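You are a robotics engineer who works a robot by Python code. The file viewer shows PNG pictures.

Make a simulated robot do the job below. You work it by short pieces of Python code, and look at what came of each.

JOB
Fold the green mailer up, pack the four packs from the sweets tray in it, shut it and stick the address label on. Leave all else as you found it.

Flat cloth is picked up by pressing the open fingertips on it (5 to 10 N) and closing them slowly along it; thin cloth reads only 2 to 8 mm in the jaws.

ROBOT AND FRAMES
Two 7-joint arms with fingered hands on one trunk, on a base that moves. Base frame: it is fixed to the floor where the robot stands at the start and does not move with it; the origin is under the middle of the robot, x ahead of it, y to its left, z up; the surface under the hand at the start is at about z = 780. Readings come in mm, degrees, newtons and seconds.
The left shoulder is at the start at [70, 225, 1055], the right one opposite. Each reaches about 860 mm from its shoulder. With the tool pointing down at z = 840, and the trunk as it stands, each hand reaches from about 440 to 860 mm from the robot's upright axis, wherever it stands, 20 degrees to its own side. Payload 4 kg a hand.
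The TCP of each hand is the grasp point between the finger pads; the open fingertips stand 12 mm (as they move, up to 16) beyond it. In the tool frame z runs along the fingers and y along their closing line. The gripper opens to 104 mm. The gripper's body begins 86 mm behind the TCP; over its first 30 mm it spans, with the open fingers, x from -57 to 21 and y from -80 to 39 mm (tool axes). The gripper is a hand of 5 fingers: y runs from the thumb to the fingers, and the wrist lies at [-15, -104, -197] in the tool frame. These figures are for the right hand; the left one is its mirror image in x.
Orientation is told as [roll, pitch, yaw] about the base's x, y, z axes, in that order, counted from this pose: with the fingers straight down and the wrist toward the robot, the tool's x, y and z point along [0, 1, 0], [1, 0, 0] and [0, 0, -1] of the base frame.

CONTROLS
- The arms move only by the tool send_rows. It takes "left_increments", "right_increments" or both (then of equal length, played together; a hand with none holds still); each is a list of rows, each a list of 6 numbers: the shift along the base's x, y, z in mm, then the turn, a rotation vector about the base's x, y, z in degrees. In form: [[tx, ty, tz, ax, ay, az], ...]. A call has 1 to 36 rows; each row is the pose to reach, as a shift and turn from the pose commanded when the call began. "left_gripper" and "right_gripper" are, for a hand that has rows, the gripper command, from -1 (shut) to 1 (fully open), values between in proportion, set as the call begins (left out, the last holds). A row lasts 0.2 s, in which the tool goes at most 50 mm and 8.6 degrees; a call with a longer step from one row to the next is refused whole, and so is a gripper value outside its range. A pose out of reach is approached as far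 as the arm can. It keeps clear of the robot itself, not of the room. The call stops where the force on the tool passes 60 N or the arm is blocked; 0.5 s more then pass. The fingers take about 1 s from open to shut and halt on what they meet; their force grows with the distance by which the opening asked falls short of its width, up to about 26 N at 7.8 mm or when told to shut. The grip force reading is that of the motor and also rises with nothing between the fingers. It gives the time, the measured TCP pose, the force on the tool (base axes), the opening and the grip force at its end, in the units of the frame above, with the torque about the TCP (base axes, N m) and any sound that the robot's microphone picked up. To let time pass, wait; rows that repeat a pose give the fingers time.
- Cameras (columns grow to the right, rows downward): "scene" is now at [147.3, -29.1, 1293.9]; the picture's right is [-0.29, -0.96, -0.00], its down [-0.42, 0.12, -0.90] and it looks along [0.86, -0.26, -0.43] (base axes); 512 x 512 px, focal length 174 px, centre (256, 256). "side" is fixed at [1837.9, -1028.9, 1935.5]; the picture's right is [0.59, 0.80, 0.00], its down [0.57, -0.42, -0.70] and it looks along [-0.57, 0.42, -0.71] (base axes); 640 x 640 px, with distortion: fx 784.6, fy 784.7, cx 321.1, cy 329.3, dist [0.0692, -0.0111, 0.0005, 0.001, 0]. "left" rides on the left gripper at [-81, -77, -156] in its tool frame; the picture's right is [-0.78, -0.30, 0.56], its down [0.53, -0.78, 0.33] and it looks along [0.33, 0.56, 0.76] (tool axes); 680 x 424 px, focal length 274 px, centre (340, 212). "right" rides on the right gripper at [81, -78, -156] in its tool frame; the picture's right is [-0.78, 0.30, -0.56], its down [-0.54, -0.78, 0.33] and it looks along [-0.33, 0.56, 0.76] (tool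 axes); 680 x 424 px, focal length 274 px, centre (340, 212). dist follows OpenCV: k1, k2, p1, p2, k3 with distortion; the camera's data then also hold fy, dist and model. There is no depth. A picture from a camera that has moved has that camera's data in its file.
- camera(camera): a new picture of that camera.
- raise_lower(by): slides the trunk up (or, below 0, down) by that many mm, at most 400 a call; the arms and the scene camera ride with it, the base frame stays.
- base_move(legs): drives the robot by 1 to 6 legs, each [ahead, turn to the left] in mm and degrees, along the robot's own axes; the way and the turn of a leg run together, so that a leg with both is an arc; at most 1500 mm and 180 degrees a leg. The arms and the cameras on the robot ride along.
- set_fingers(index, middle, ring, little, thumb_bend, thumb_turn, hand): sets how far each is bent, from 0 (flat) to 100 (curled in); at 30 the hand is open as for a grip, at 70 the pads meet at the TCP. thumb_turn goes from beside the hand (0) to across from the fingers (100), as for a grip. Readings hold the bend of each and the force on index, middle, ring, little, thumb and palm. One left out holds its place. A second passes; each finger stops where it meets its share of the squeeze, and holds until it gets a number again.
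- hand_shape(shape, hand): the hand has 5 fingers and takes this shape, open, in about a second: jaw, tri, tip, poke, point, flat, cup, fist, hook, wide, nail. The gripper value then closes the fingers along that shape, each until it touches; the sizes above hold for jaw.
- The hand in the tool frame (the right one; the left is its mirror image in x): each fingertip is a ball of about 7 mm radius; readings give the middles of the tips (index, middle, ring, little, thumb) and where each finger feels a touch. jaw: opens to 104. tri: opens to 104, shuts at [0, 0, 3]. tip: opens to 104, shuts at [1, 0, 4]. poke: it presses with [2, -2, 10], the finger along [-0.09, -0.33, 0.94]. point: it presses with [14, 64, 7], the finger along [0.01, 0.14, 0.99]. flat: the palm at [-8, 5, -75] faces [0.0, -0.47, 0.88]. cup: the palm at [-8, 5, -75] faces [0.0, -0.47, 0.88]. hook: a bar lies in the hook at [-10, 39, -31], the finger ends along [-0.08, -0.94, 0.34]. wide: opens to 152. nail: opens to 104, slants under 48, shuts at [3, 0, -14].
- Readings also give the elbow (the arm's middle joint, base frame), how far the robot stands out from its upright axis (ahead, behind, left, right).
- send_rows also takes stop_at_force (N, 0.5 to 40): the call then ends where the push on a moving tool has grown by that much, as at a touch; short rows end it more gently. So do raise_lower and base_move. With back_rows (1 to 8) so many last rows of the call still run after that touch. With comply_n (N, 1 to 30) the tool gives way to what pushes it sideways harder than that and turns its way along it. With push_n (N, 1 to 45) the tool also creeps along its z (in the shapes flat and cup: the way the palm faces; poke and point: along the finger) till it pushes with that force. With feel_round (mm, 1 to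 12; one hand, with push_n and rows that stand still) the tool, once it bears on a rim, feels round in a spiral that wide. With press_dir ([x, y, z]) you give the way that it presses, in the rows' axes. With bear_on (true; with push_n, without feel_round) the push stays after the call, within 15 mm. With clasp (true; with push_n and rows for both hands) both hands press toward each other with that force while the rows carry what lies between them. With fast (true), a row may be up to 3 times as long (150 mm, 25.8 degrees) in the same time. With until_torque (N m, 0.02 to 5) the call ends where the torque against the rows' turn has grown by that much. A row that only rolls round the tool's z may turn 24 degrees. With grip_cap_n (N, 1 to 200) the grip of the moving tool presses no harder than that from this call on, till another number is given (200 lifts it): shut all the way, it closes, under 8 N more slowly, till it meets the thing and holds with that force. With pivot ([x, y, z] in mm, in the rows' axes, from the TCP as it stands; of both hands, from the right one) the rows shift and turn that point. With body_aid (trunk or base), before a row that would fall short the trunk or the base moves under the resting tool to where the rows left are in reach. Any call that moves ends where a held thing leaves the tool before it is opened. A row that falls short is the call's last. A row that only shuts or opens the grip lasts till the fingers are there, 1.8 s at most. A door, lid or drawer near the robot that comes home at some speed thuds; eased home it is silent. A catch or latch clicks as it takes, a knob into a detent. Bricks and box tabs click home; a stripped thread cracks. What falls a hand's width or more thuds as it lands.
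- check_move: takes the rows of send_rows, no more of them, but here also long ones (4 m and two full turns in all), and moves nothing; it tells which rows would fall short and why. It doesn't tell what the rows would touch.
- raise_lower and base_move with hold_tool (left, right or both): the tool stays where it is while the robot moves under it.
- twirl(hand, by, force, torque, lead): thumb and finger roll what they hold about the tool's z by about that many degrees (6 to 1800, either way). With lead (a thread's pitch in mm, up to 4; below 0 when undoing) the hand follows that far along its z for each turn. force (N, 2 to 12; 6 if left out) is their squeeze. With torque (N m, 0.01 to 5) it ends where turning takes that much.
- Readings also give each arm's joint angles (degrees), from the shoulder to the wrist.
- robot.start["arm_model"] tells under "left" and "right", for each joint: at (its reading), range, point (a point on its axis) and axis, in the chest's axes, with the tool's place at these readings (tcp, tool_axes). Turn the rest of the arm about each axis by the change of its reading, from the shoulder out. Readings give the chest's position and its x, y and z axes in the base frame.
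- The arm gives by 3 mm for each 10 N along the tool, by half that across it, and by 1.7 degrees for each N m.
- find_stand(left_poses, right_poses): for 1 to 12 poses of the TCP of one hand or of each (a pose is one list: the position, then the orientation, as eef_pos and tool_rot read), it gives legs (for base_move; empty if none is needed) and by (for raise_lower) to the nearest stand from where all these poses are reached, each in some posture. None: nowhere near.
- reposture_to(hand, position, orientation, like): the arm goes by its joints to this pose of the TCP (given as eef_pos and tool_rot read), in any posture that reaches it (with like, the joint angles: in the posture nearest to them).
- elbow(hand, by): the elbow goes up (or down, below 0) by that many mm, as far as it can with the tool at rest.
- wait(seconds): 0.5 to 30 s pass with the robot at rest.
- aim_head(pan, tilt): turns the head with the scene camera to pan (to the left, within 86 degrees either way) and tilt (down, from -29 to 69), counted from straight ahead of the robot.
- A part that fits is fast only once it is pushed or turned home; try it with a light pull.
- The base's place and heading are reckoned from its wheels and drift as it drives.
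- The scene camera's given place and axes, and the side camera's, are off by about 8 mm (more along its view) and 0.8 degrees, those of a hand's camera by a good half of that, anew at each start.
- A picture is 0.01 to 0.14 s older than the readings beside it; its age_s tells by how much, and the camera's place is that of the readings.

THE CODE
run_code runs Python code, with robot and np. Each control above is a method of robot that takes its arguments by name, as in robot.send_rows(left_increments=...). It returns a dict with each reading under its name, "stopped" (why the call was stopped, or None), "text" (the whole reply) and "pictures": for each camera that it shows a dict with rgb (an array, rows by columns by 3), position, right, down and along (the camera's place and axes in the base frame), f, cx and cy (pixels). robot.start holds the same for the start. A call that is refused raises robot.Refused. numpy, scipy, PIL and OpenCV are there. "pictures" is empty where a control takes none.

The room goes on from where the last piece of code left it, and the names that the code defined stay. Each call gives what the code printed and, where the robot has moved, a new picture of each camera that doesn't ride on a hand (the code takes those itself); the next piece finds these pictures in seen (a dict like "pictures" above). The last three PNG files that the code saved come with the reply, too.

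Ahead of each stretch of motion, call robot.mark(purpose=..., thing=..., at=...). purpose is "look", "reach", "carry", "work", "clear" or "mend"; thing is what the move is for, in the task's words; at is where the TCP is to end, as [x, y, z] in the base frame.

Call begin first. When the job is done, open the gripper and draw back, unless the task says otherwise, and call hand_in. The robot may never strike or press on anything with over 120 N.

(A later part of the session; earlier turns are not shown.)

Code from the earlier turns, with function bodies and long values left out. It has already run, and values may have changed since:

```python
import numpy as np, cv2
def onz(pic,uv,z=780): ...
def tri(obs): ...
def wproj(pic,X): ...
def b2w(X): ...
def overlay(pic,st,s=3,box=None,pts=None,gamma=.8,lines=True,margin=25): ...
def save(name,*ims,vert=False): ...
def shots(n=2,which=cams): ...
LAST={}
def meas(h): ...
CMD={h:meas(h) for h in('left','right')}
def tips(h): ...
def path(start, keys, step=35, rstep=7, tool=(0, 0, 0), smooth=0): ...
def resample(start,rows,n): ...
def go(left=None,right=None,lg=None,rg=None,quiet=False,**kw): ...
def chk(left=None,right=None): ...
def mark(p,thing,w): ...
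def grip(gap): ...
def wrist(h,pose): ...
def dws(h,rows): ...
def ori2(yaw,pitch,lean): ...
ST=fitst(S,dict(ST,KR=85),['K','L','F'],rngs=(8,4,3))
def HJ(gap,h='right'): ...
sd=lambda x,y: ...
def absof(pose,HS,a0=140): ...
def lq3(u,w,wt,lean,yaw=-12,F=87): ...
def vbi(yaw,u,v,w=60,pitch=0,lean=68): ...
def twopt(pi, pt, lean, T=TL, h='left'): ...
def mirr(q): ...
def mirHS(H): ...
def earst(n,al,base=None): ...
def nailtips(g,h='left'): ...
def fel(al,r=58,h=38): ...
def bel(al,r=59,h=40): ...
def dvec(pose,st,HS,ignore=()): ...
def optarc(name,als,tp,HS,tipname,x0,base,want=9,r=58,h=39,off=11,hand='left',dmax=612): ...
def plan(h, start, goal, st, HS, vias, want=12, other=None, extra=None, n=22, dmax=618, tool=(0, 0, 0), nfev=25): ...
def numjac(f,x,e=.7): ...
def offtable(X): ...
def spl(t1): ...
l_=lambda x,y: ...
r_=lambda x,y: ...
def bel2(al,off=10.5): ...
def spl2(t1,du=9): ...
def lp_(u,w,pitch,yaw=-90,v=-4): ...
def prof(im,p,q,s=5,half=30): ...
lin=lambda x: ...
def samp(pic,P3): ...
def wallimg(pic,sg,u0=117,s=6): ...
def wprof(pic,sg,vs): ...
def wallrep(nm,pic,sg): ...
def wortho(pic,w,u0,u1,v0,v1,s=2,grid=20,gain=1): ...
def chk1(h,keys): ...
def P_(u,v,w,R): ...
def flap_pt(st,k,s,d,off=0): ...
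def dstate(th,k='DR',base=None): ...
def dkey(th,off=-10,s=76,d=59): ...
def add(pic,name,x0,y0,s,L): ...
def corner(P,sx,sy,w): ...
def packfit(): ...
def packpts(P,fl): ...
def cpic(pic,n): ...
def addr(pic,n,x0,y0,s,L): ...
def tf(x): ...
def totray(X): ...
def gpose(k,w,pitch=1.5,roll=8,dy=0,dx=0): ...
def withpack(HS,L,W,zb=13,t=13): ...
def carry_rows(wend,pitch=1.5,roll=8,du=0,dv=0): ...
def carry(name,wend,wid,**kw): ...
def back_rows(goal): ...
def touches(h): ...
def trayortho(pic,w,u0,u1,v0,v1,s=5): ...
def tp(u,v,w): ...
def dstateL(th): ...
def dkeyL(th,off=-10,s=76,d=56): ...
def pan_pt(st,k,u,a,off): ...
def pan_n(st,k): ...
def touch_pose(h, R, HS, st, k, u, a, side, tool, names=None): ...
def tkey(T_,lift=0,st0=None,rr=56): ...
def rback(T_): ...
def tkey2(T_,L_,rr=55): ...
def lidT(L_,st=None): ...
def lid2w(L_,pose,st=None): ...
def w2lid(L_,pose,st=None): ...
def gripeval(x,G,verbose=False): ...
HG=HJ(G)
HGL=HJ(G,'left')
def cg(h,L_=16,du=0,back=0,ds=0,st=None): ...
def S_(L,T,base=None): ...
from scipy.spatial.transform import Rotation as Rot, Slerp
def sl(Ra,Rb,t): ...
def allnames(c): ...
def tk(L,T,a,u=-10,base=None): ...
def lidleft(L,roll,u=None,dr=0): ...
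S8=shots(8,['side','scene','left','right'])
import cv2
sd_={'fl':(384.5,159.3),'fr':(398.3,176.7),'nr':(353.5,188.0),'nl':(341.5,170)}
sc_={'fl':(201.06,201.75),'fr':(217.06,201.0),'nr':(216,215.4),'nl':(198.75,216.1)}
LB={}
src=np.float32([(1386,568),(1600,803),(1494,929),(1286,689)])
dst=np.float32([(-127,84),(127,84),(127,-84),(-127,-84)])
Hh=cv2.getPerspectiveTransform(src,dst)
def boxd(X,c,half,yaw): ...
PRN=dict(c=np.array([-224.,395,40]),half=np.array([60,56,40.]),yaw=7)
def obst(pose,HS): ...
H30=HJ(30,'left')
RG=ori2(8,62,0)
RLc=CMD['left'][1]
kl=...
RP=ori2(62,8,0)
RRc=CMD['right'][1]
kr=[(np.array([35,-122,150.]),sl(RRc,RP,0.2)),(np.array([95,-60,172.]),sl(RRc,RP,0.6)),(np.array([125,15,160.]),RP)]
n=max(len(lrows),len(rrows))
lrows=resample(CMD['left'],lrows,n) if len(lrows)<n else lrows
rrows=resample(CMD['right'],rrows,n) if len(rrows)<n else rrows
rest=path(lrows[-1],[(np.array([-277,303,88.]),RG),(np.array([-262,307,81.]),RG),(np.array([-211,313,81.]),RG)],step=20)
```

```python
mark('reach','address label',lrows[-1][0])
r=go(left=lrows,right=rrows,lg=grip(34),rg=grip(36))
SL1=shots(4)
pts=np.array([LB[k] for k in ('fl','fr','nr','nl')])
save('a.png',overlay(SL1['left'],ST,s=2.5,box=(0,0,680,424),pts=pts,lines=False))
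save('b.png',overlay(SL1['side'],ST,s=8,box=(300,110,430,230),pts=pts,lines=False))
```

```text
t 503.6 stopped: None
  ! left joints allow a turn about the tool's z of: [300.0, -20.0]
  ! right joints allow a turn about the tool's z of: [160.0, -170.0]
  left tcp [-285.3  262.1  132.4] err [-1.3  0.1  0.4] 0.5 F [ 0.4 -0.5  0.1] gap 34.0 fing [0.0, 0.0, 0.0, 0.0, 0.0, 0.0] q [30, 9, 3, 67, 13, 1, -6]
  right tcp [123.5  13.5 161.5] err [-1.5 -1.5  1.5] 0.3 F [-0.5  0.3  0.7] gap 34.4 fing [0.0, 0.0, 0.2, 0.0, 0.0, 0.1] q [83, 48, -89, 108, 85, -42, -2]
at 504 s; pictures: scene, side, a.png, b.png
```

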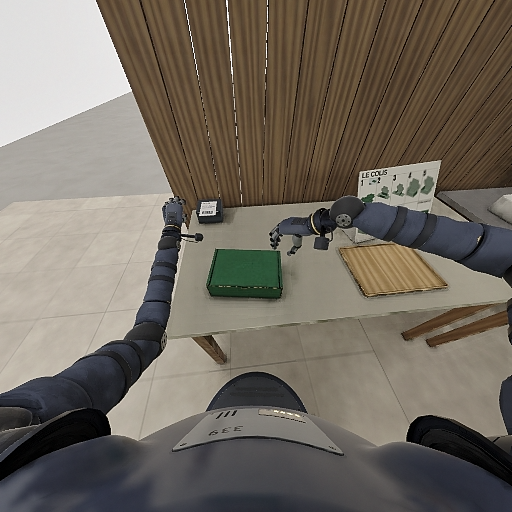

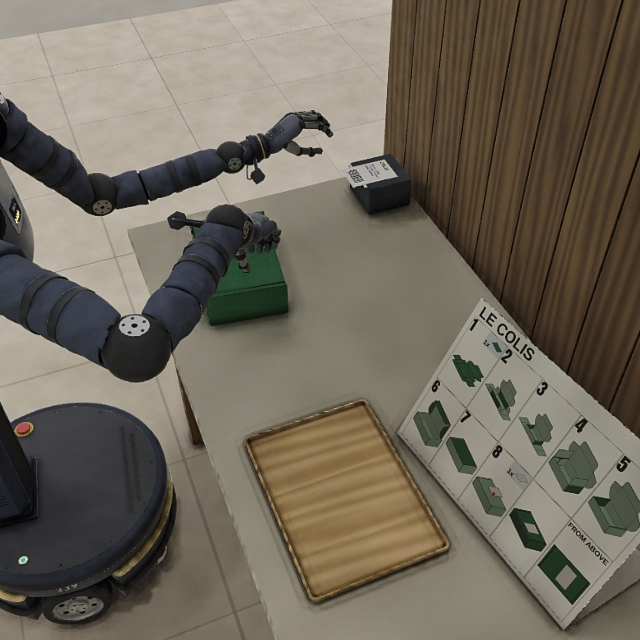

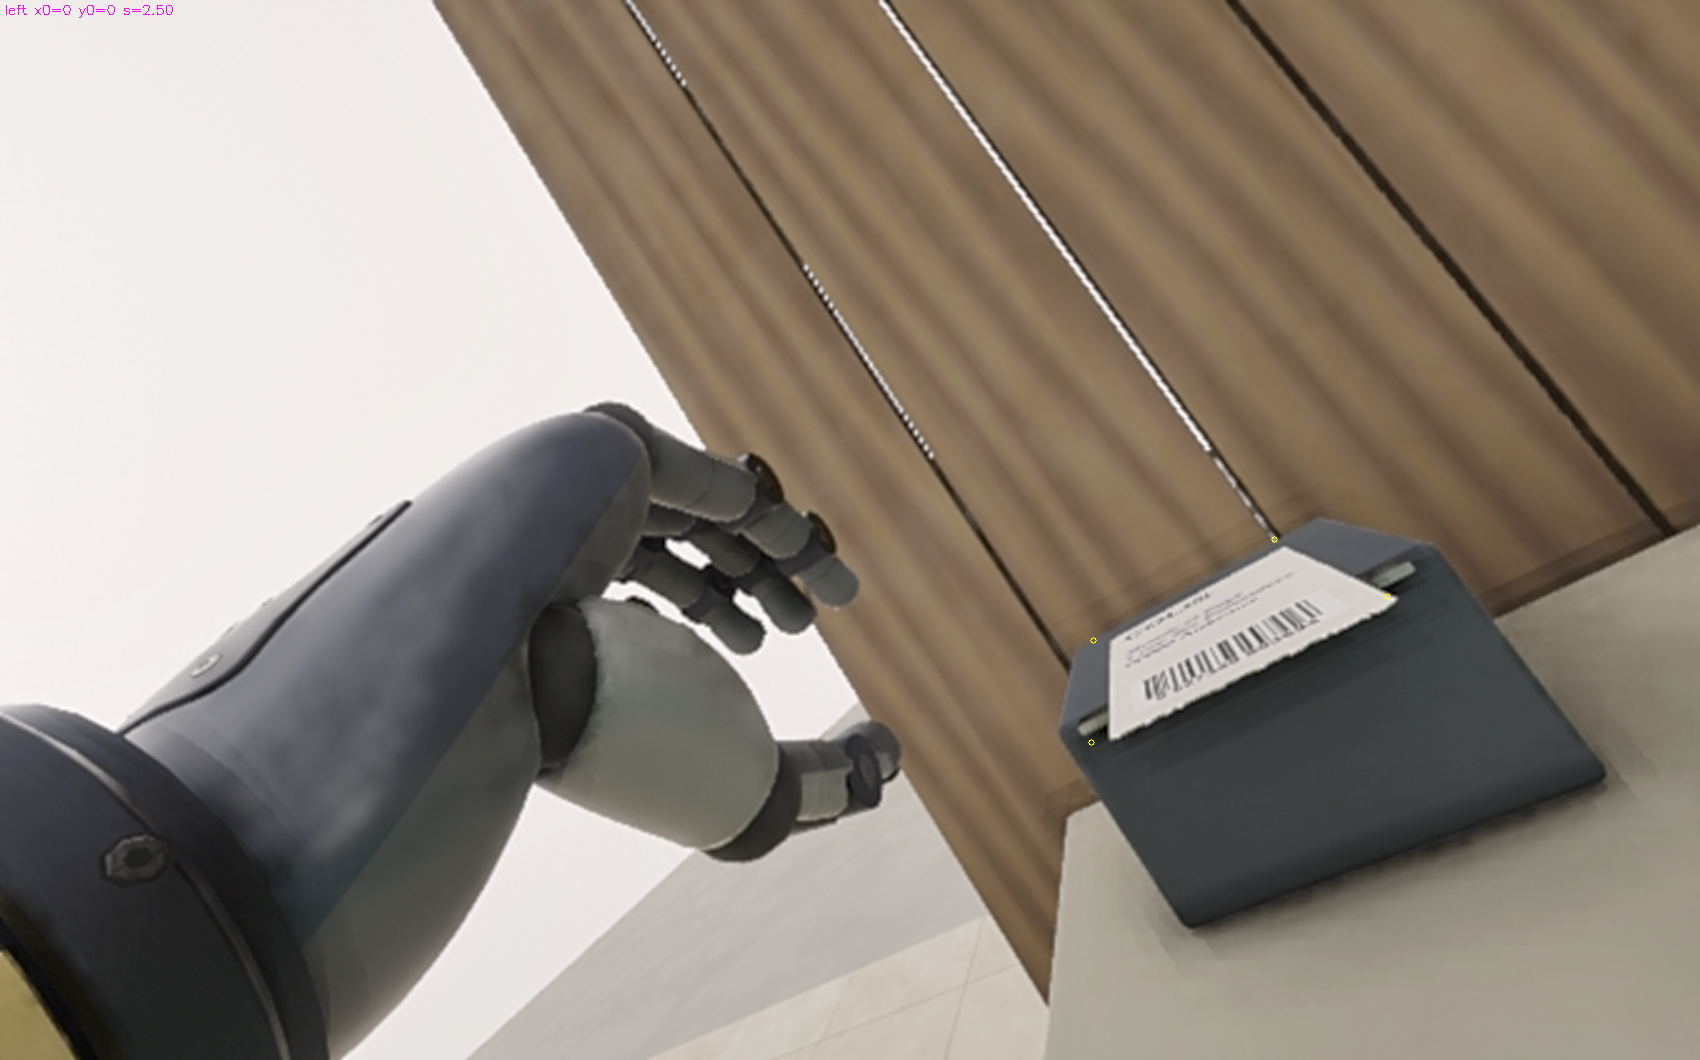

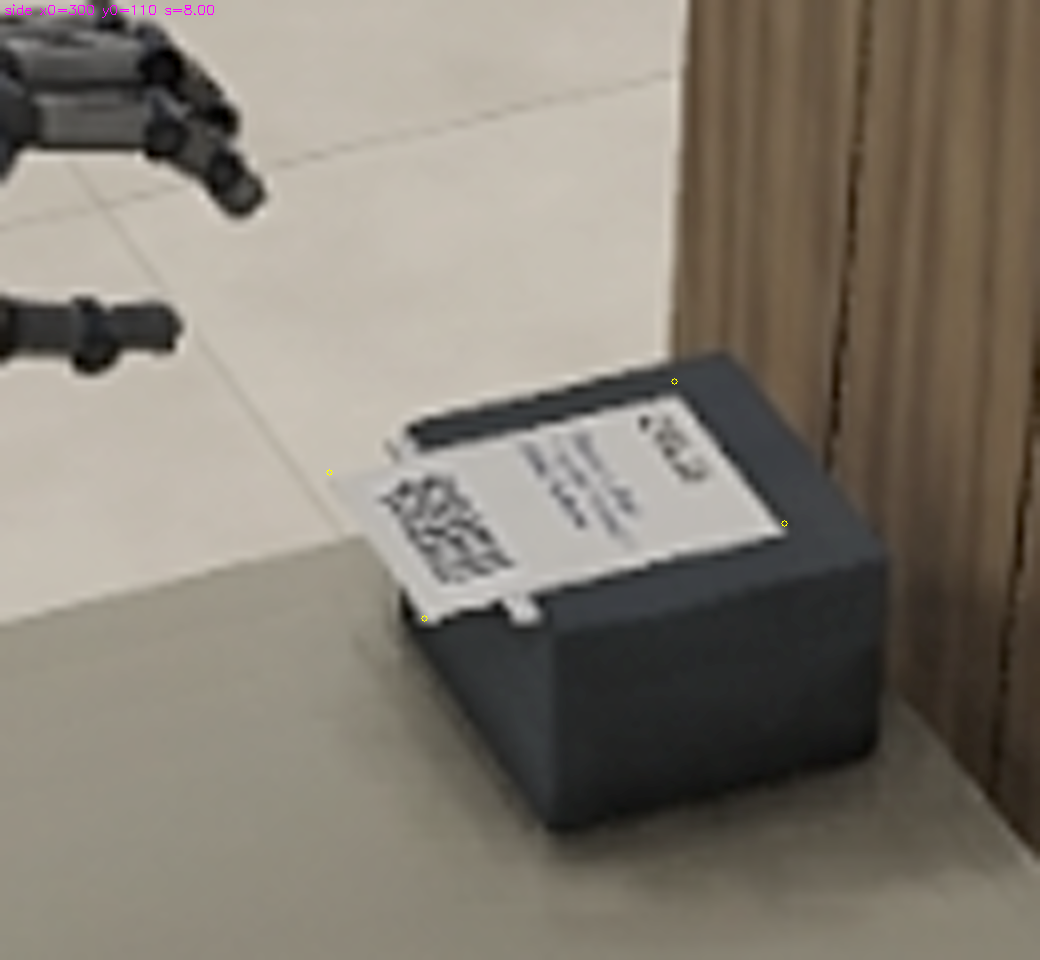

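```python
from scipy.optimize import least_squares as lsq
tl=tips('left'); 
pp=np.array(wproj(SL1['side'],tl[[0,4]])); print(pp, np.array([(243,195),(160,327)])/8+[300,110]-0.5)
Lc={'fl':(1112,634),'fr':(1285,547),'nr':(1396,599),'nl':(1109,741),'pbl':(1190,930),'pbr':(1608,777),'ptl':(1059,735),'ptr':(1437,545),'ptbr':(1318,517),'bl':(1080,730),'br':(1414,567)}
Lc={k:np.array(v)/2.5-0.5 for k,v in Lc.items()}
Sc={'fl':(677,396),'fr':(787,535),'nr':(428,625),'pbr':(555,832),'ptr':(552,635),'ptbr':(890,555),'ptl':(405,428),'br':(535,620)}
Sc={k:np.array(v)/8+[300,110]-0.5 for k,v in Sc.items()}
def lmodel(x):
    u,v,w,yaw,Lh,Wh,ov,pw,pd,ph,bo,bw=x[:12]
    Rz=Rot.from_rotvec([0,0,np.radians(yaw)]).as_matrix()
    P={'nl':(-Wh/2,0,w),'nr':(Wh/2,0,w),'fl':(-Wh/2,Lh,w),'fr':(Wh/2,Lh,w),'pbl':(-pw/2,ov,0),'pbr':(pw/2,ov,0),'ptl':(-pw/2,ov,ph),'ptr':(pw/2,ov,ph),'ptbr':(pw/2,ov+pd,ph),'bl':(-bw/2,bo,w-2),'br':(bw/2,bo,w-2)}
    return {k:np.array([u,v,0])+Rz@np.array(p) for k,p in P.items()}
def lres(x):
    M=lmodel(x); r=[]
    for k,v in Lc.items(): r+=list(np.ravel(wproj(SL1['left'],M[k][None]))-v)
    for k,v in Sc.items(): r+=list(1.5*(np.ravel(wproj(SL1['side'],M[k][None]))+x[12:14]-v))
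    for i in range(2): r+=list(1.5*(pp[i]+x[12:14]-(np.array([(243,195),(160,327)])[i]/8+[300,110]-0.5)))
    return np.array(r)
f_=lsq(lres,[-209,300,79,7,112,78,40,116,112,77,33,96,0,0]); xl=f_.x
print(np.round(xl,1),np.round(np.abs(f_.fun).mean(),2),np.round(f_.fun,1))
M=lmodel(xl); print({k:np.round(v,1).tolist() for k,v in M.items()})
print('elbow',np.round(b2w(np.array(LAST['left_elbow']))),'wrist',np.round(wrist('left',meas('left'))) if True else '')
```

```text
[[330.71341818 135.80964896]
 [320.25846017 152.12309801]] [[329.875 133.875]
 [319.5   150.375]]
[-205.8  301.2   76.5    7.4  116.9   77.9   35.   119.5  107.2   74.4
   28.   103.6   -1.7   -1.5] 0.94 [ 0.1  3.4  0.4  0.8  0.7 -0.   0.8 -1.2 -0.2  1.   0.9  1.6  0.4 -0.9
 -2.1  0.6  2.2  1.7 -0.2 -0.2 -0.8 -1.2  0.8 -0.6  0.4 -0.8 -0.7 -1.4
 -0.3  1.8  2.   0.2  1.2  0.2  0.2 -1.5 -1.   1.2 -1.3  0.6 -1.5  0.3]
{'nl': [-244.4, 296.2, 76.5], 'nr': [-167.2, 306.2, 76.5], 'fl': [-259.5, 412.1, 76.5], 'fr': [-182.2, 422.2, 76.5], 'pbl': [-269.6, 328.3, 0.0], 'pbr': [-151.0, 343.7, 0.0], 'ptl': [-269.6, 328.3, 74.4], 'ptr': [-151.0, 343.7, 74.4], 'ptbr': [-164.8, 449.9, 74.4], 'bl': [-260.8, 322.3, 74.5], 'br': [-158.0, 335.6, 74.5]}
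elbow [-225. -268.  115.] wrist [-270.   39.  135.]
at 504 s; pictures: none, as the robot has not moved
```

```python
PRN=dict(c=np.array([-217.2,389.1,37.2]),half=np.array([60,54,37.5]),yaw=7.4)
RG=ori2(7.4,62,0)
eu_=np.array([np.cos(np.radians(7.4)),np.sin(np.radians(7.4)),0]); ev_=np.array([-eu_[1],eu_[0],0])
Gp=np.array([-205.8,301.2,78.2])+13*ev_
H34=HJ(34,'left')
rest=path(CMD['left'],[(Gp-68*eu_-6*ev_+[0,0,12],RG),(Gp-52*eu_+[0,0,1],RG),(Gp,RG)],step=16,smooth=1)
def labd(pose,HS):
    N,C,rr=HS; X=pose[0]+C@pose[1].T
    d=boxd(X,np.array([-205.8,301.2,76.5])+58.5*ev_,np.array([39,58.5,0.3]),7.4)-rr; i=np.argmin(d); return round(float(d[i])),str(N[i])
for a in rest: print(np.round(a[0]),{k:v[0] for k,v in obst(a,H34).items()},labd(a,H34))
mark('reach','address label',Gp)
r=go(left=rest)
SL2=shots(3)
pts=np.array([M[k] for k in ('fl','fr','nr','nl')])
save('a.png',overlay(SL2['left'],ST,s=2.5,box=(0,0,680,424),pts=pts,lines=False))
save('b.png',overlay(SL2['side'],ST,s=8,box=(280,110,430,230),pts=pts,lines=False))
print(np.round(tips('left'),1),np.round(b2w(np.array(LAST['left_elbow']))))
```

```text
[-282.  271.  121.] {'prn': 63, 'box': 33, 'tab': 74} (46, 'thumb_tip')
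[-279.  281.  111.] {'prn': 51, 'box': 26, 'tab': 64} (35, 'thumb_tip')
[-277.  290.  100.] {'prn': 40, 'box': 23, 'tab': 53} (27, 'thumb_tip')
[-274.  300.   90.] {'prn': 30, 'box': 23, 'tab': 43} (23, 'thumb_tip')
[-263.  305.   82.] {'prn': 21, 'box': 20, 'tab': 35} (17, 'thumb_tip')
[-250.  309.   79.] {'prn': 18, 'box': 18, 'tab': 32} (13, 'thumb_tip')
[-236.  310.   79.] {'prn': 17, 'box': 19, 'tab': 31} (13, 'thumb_tip')
[-222.  312.   78.] {'prn': 17, 'box': 21, 'tab': 31} (14, 'thumb_tip')
[-207.  314.   78.] {'prn': 17, 'box': 18, 'tab': 31} (14, 'middle_tip')
t 505.9 stopped: None
  ! left joints allow a turn about the tool's z of: [130.0, -80.0]
  left tcp [-207.2  313.9   76.8] err [ 0.3 -0.2 -1.4] 0.7 F [-0.7 -0.2  0.2] gap 34.0 fing [0.0, 0.1, 0.1, 0.0, 0.0, 0.1] q [42, 0, 2, 37, 11, 19, -13]
[[-202.7  329.6   96.1]
 [-219.7  327.5   95.8]
 [-235.5  322.7   99. ]
 [-249.3  311.   106.7]
 [-206.5  304.5   53.6]] [-177. -209.  157.]
at 506 s; pictures: scene, side, a.png, b.png
```

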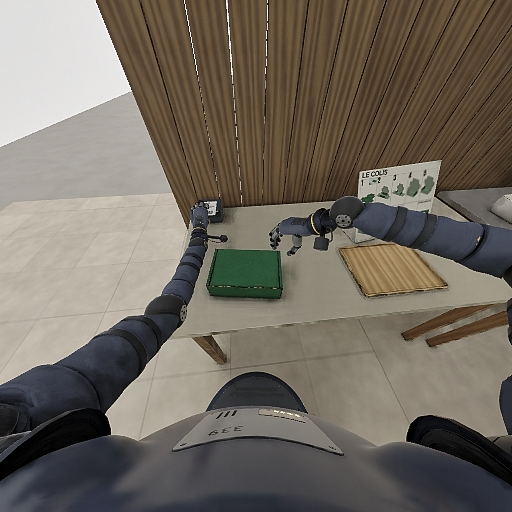

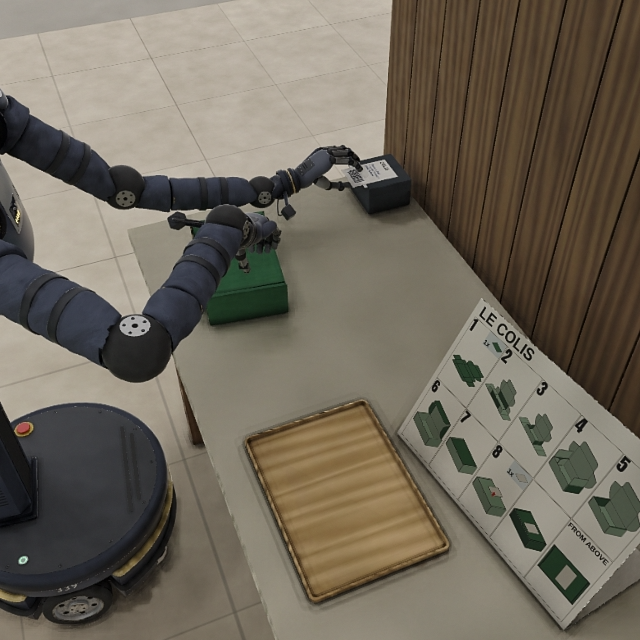

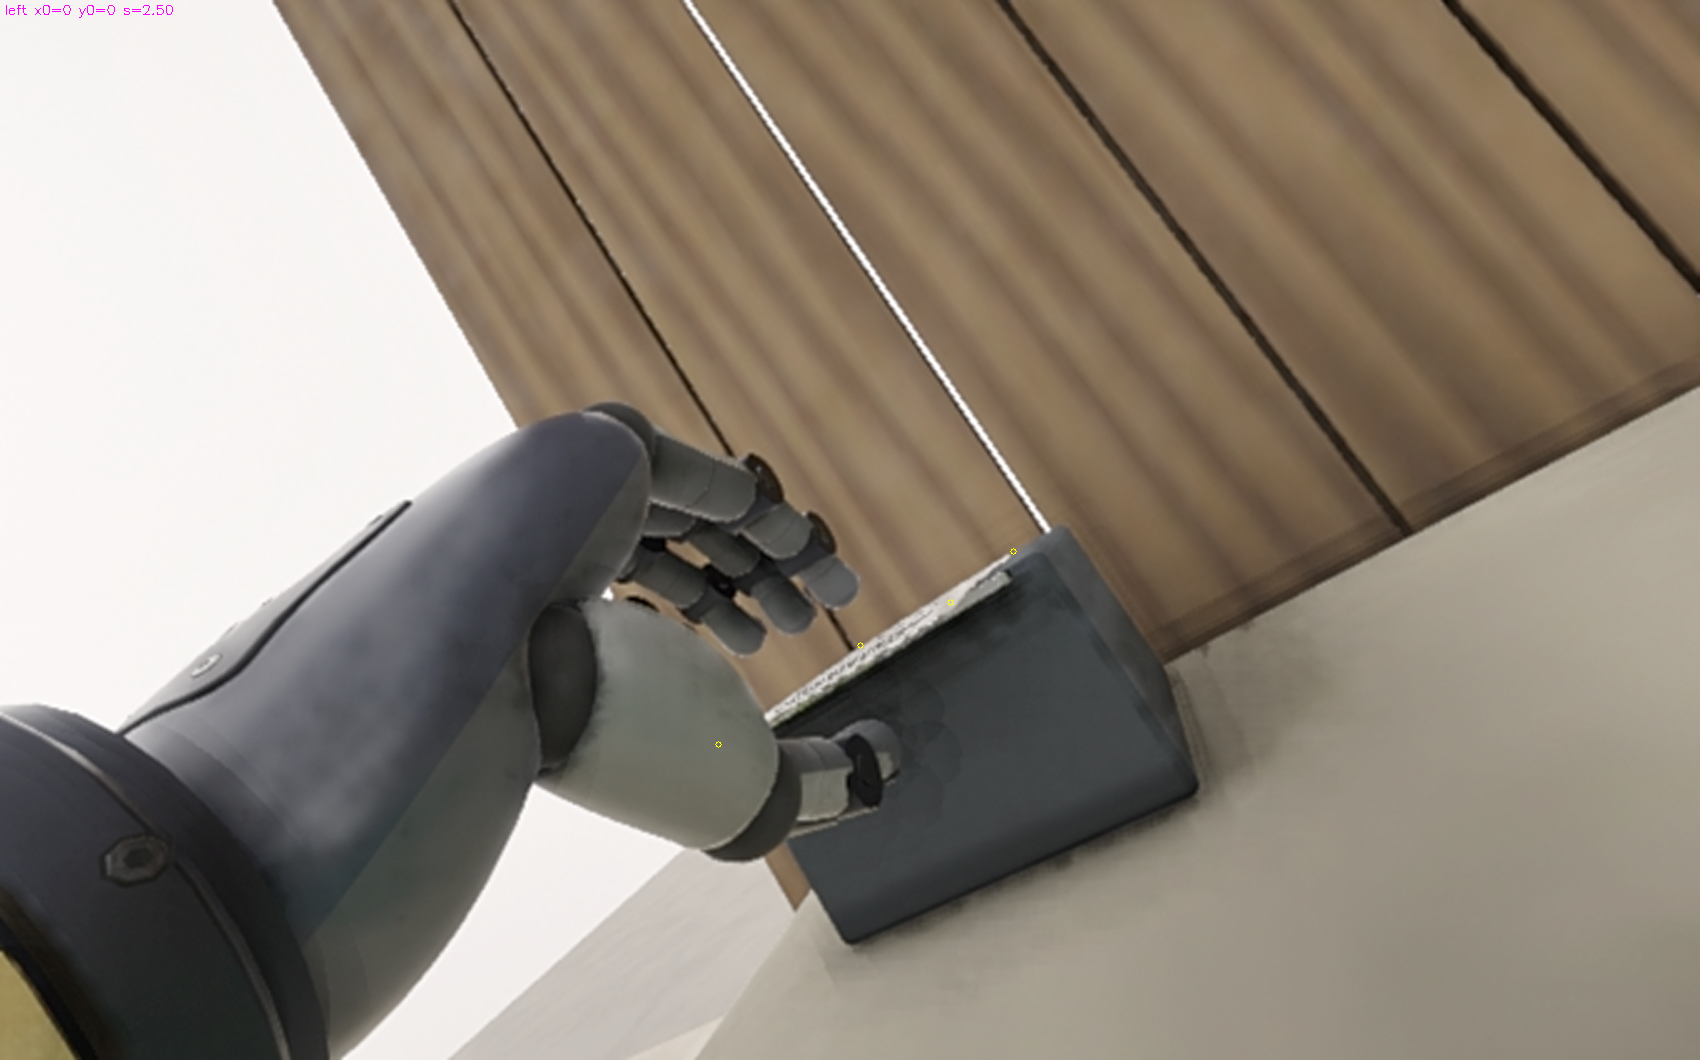

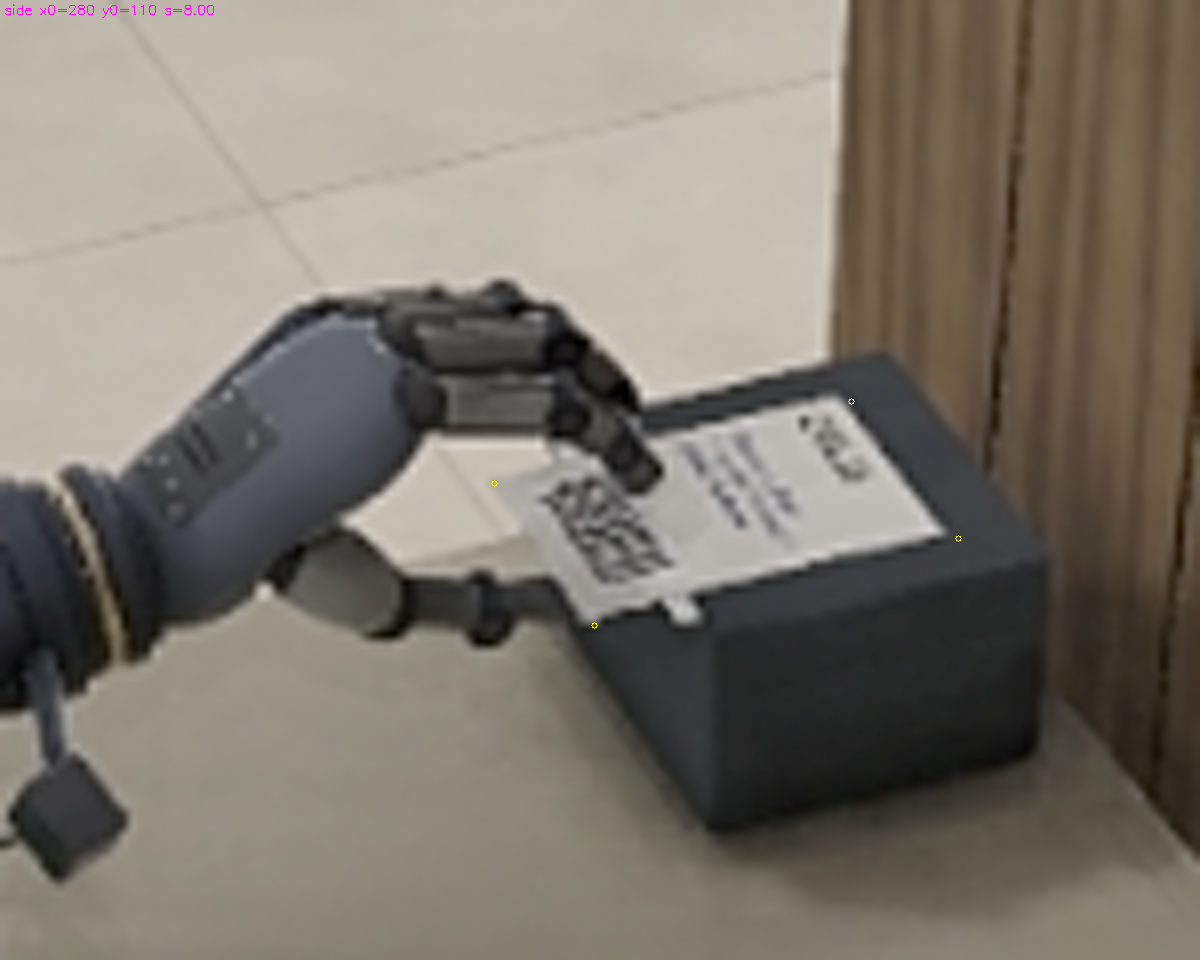

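```python
g2=(Gp+2*ev_+[0,0,3],RG)
mark('reach','address label',g2[0])
r=go(left=[g2]*4,lg=-1,grip_cap_n=6)
print(LAST['left_finger_gap'],LAST['left_grasp_force'],LAST['left_fingertips'],touches('left'))
SL3=shots(3)
save('a.png',overlay(SL3['left'],ST,s=4,box=(220,140,520,400),pts=pts,lines=False))
save('b.png',overlay(SL3['side'],ST,s=8,box=(280,110,430,230),pts=pts,lines=False))
```

```text
t 507.2 stopped: None
  ! left_mean force: [0.15, 0.02, 0.15]
  ! left_touch: [[-6.1, 0.6, 6.3], -, -, -, [0.4, -2.4, -0.1]]
  ! right_mean force: [-0.12, -0.16, -0.09]
  ! left joints allow a turn about the tool's z of: [130.0, -80.0]
  left tcp [-207.1  315.9   81.6] err [ 0.6 -0.2  0.4] 0.6 F [ 0.1 -2.5  0.2] gap 0.1 fing [0.6, 0.3, 0.1, 0.0, 0.3, 0.0] q [42, 0, 3, 38, 11, 19, -13]
0.1 0.0 [[-6.2, 6.2, 4.6], [10.6, 7.1, 3.9], [27.8, 7.1, -0.8], [42.6, 6.9, -12.5], [0.2, -9.9, 2.7]] [(0, array([-201.77924616,  322.43144354,   79.07708779])), (4, array([-207.34159221,  314.61631416,   79.51760924]))]
at 507 s; pictures: scene, side, a.png, b.png
```

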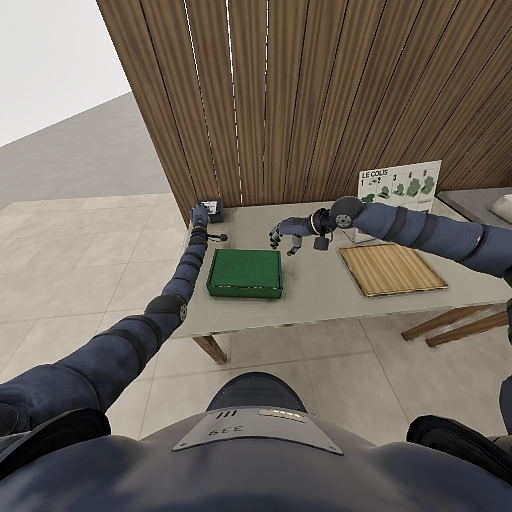

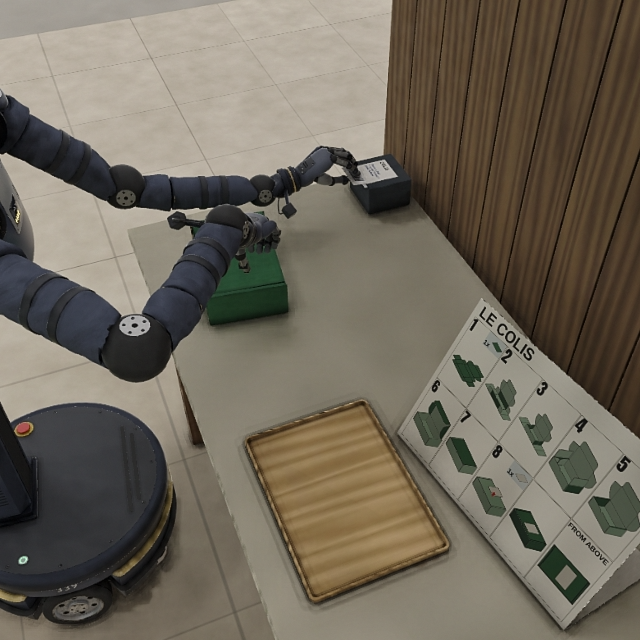

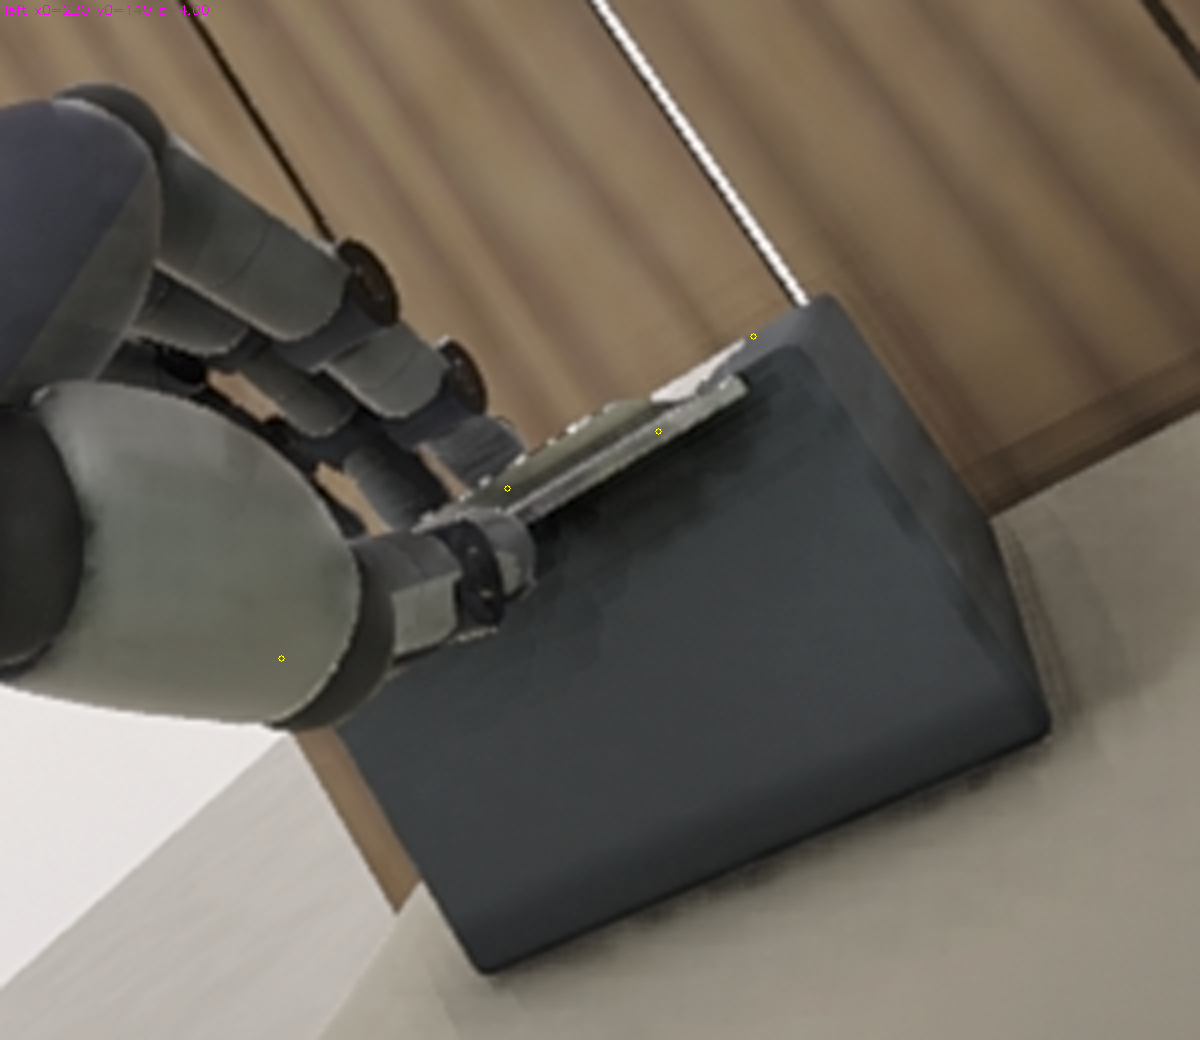

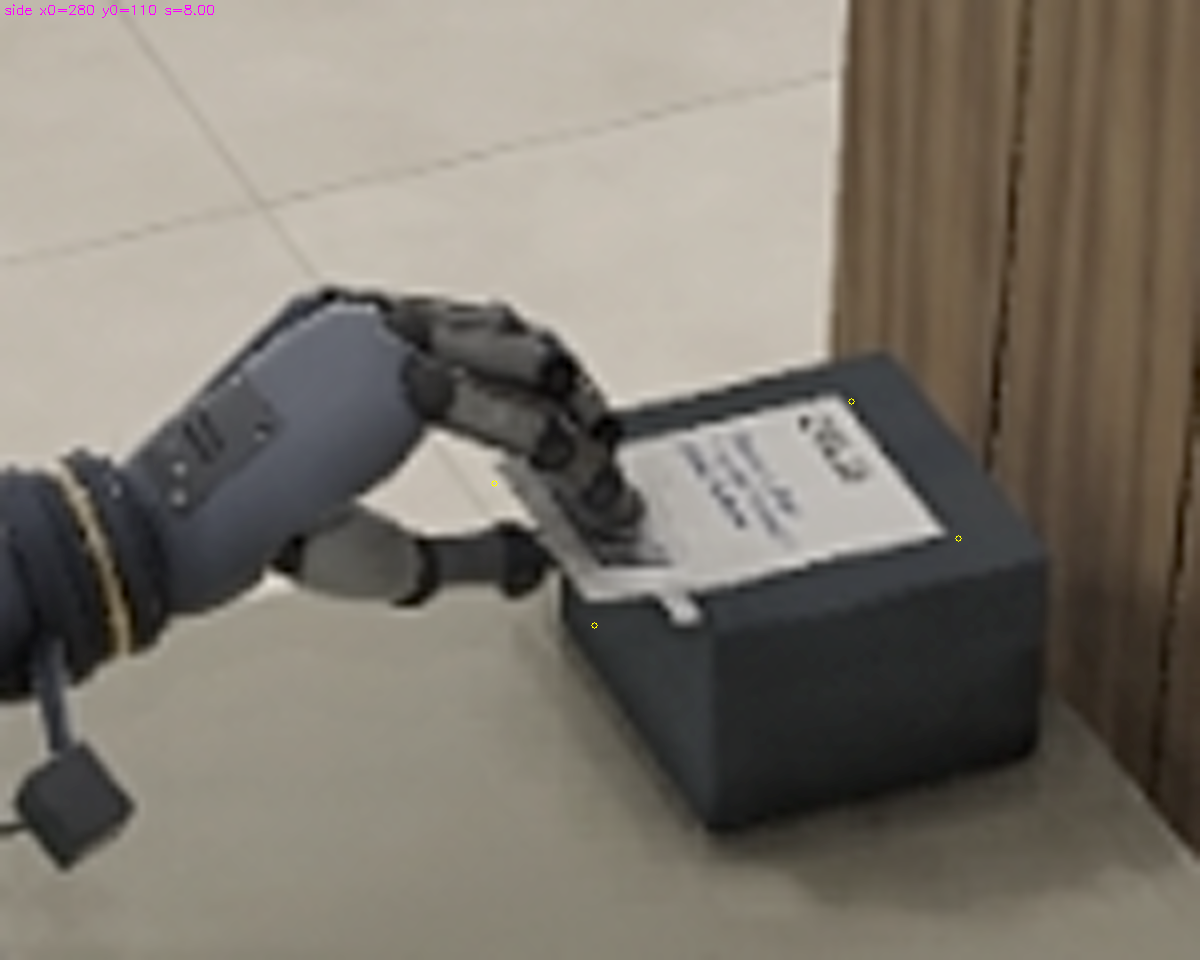

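```python
r=go(left=[g2]*3,lg=-1,grip_cap_n=12)
print(LAST['left_finger_gap'],LAST['left_grasp_force'],LAST['left_fingertips'],touches('left'))
SL3=shots(3,['left','side'])
save('a.png',overlay(SL3['left'],ST,s=4,box=(220,140,520,400),pts=pts,lines=False),overlay(SL3['side'],ST,s=6,box=(300,110,430,230),lines=False))
```

```text
t 507.9 stopped: None
  ! left_mean force: [0.18, -0.17, 1.33]
  ! left_touch: [[-5.4, 0.3, 6.4], [11.7, -1.0, 4.9], [26.9, -2.1, 2.3], -, [0.0, -2.0, 1.1]]
  ! right_mean force: [-0.28, 0.14, -0.01]
  ! left joints allow a turn about the tool's z of: [130.0, -80.0]
  left tcp [-207.6  317.1   82. ] err [0.1 1.  0.8] 0.6 F [-0.3  1.3  1.3] gap 0.1 fing [5.4, 2.4, 4.2, 0.1, 9.3, 0.1] q [42, 0, 3, 38, 11, 19, -13]
0.1 12.0 [[-6.1, 3.9, 3.7], [11.4, 4.8, 4.0], [27.0, 2.9, 1.4], [41.5, 1.9, -12.0], [0.3, -7.5, 2.9]] [(0, array([-203.01378098,  323.50684031,   79.1503821 ])), (1, array([-219.72139241,  319.37067878,   78.83751145])), (2, array([-234.42761324,  314.61711166,   79.21256956])), (4, array([-207.61984461,  317.10145947,   79.69377341]))]
at 508 s; pictures: scene, side, a.png
```

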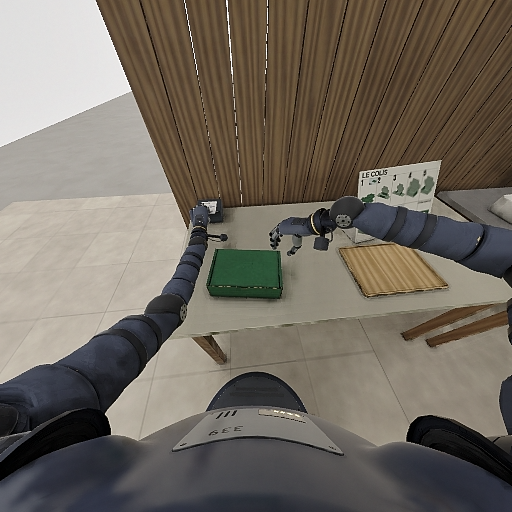

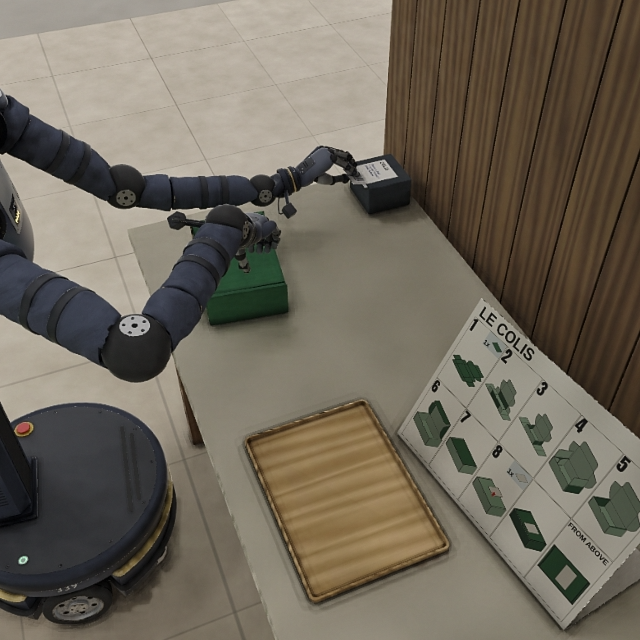

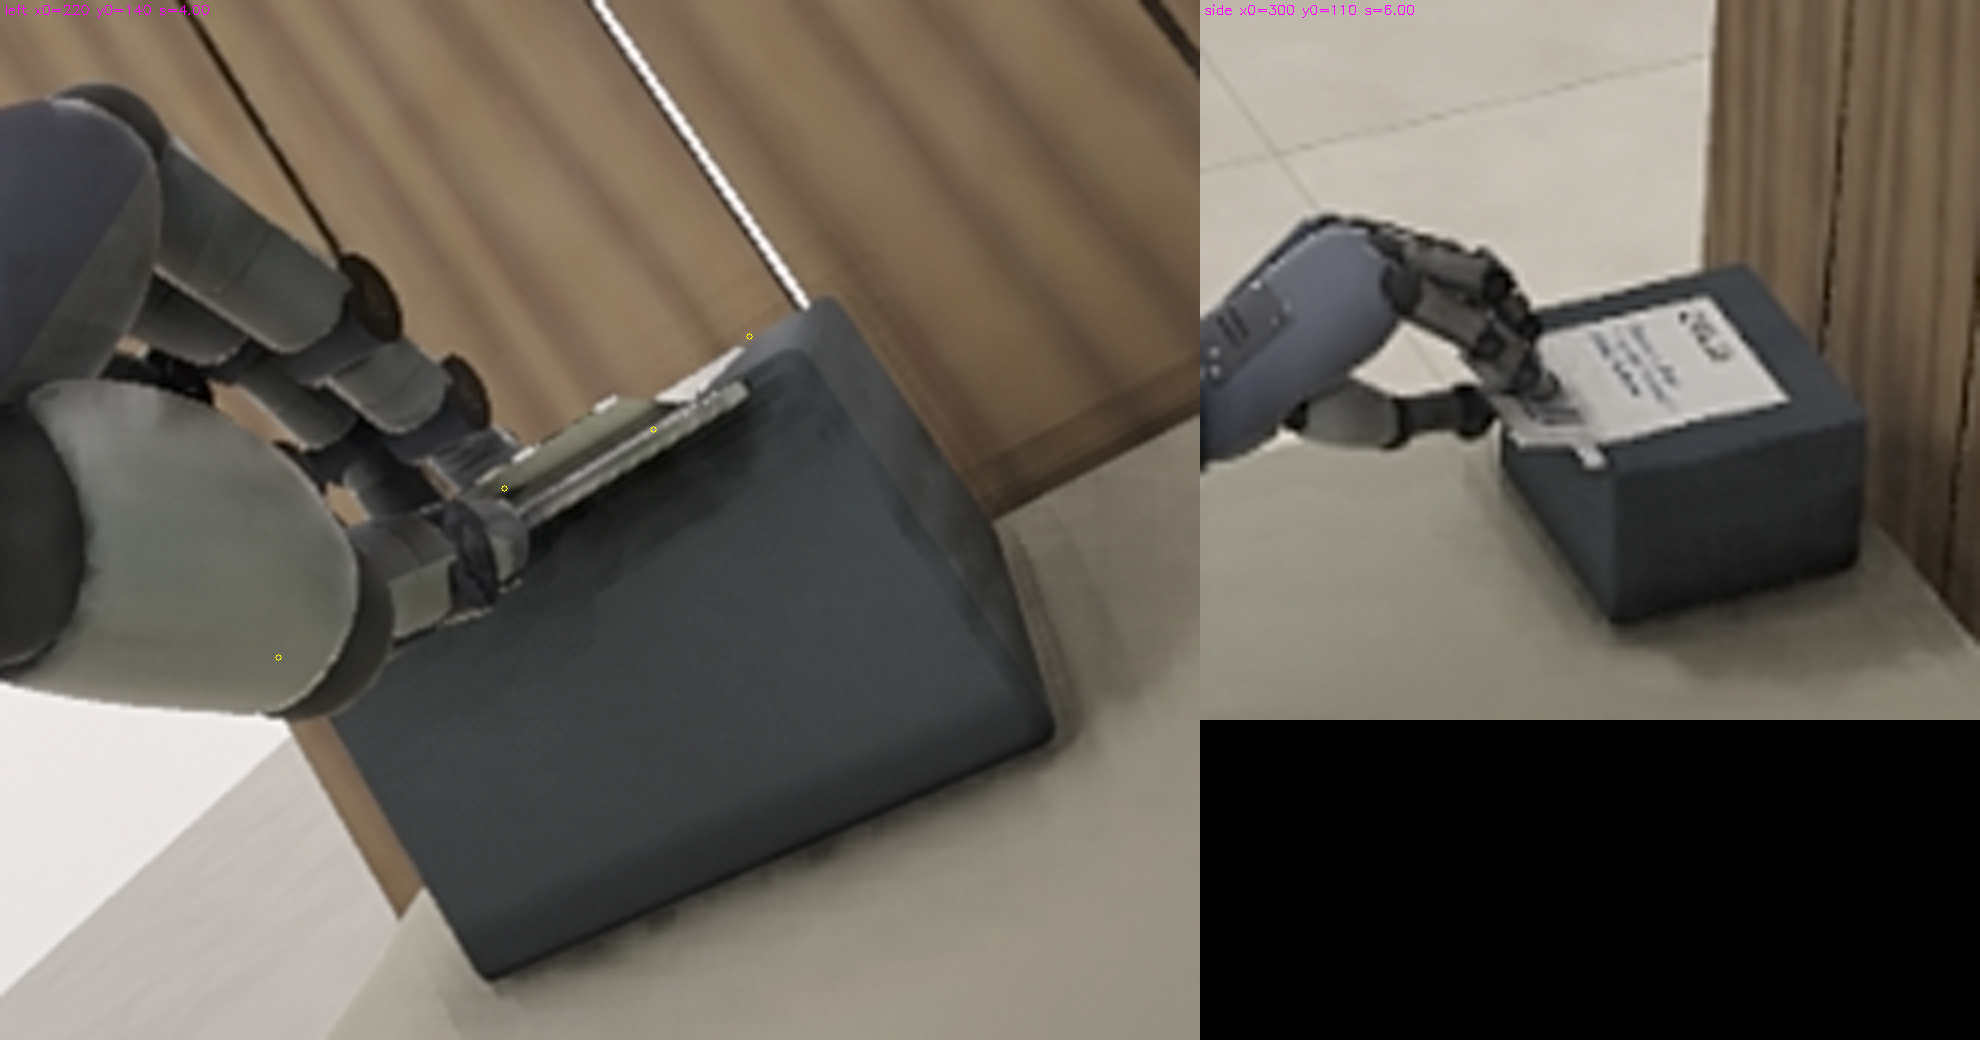

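```python
rowsP=[(g2[0]+ev_*dv+[0,0,dw],RG) for dv,dw in [(0,5),(0.5,12),(2,20),(4,29),(7,38),(10,47)]]
mark('carry','address label',rowsP[-1][0])
r=go(left=rowsP,stop_at_force=6)
print(LAST['left_finger_gap'],LAST['left_grasp_force'],touches('left'))
SL4=shots(3,['left','side'])
save('a.png',overlay(SL4['left'],ST,s=3.5,box=(220,140,540,424),lines=False),overlay(SL4['side'],ST,s=6,box=(300,110,430,230),lines=False))
```

```text
t 510.2 stopped: None
  ! left_touch: [[-6.3, -0.8, 4.3], [11.7, -0.1, 2.9], -, -, [-0.1, -1.4, 2.8]]
  ! left joints allow a turn about the tool's z of: [120.0, -30.0]
  left tcp [-208.3  325.4  126.9] err [ 0.7 -0.6 -1.3] 0.7 F [ 0.5  0.1 -0.7] gap 0.1 fing [6.7, 3.3, 0.0, 0.0, 10.2, 0.1] q [43, -1, 5, 45, 11, 11, -15]
0.1 12.3 [(0, array([-202.48274791,  329.54939672,  124.09374052])), (1, array([-220.21480739,  326.34767857,  125.42530631])), (4, array([-208.42411812,  327.16063627,  124.30336768]))]
at 510 s; pictures: scene, side, a.png
```

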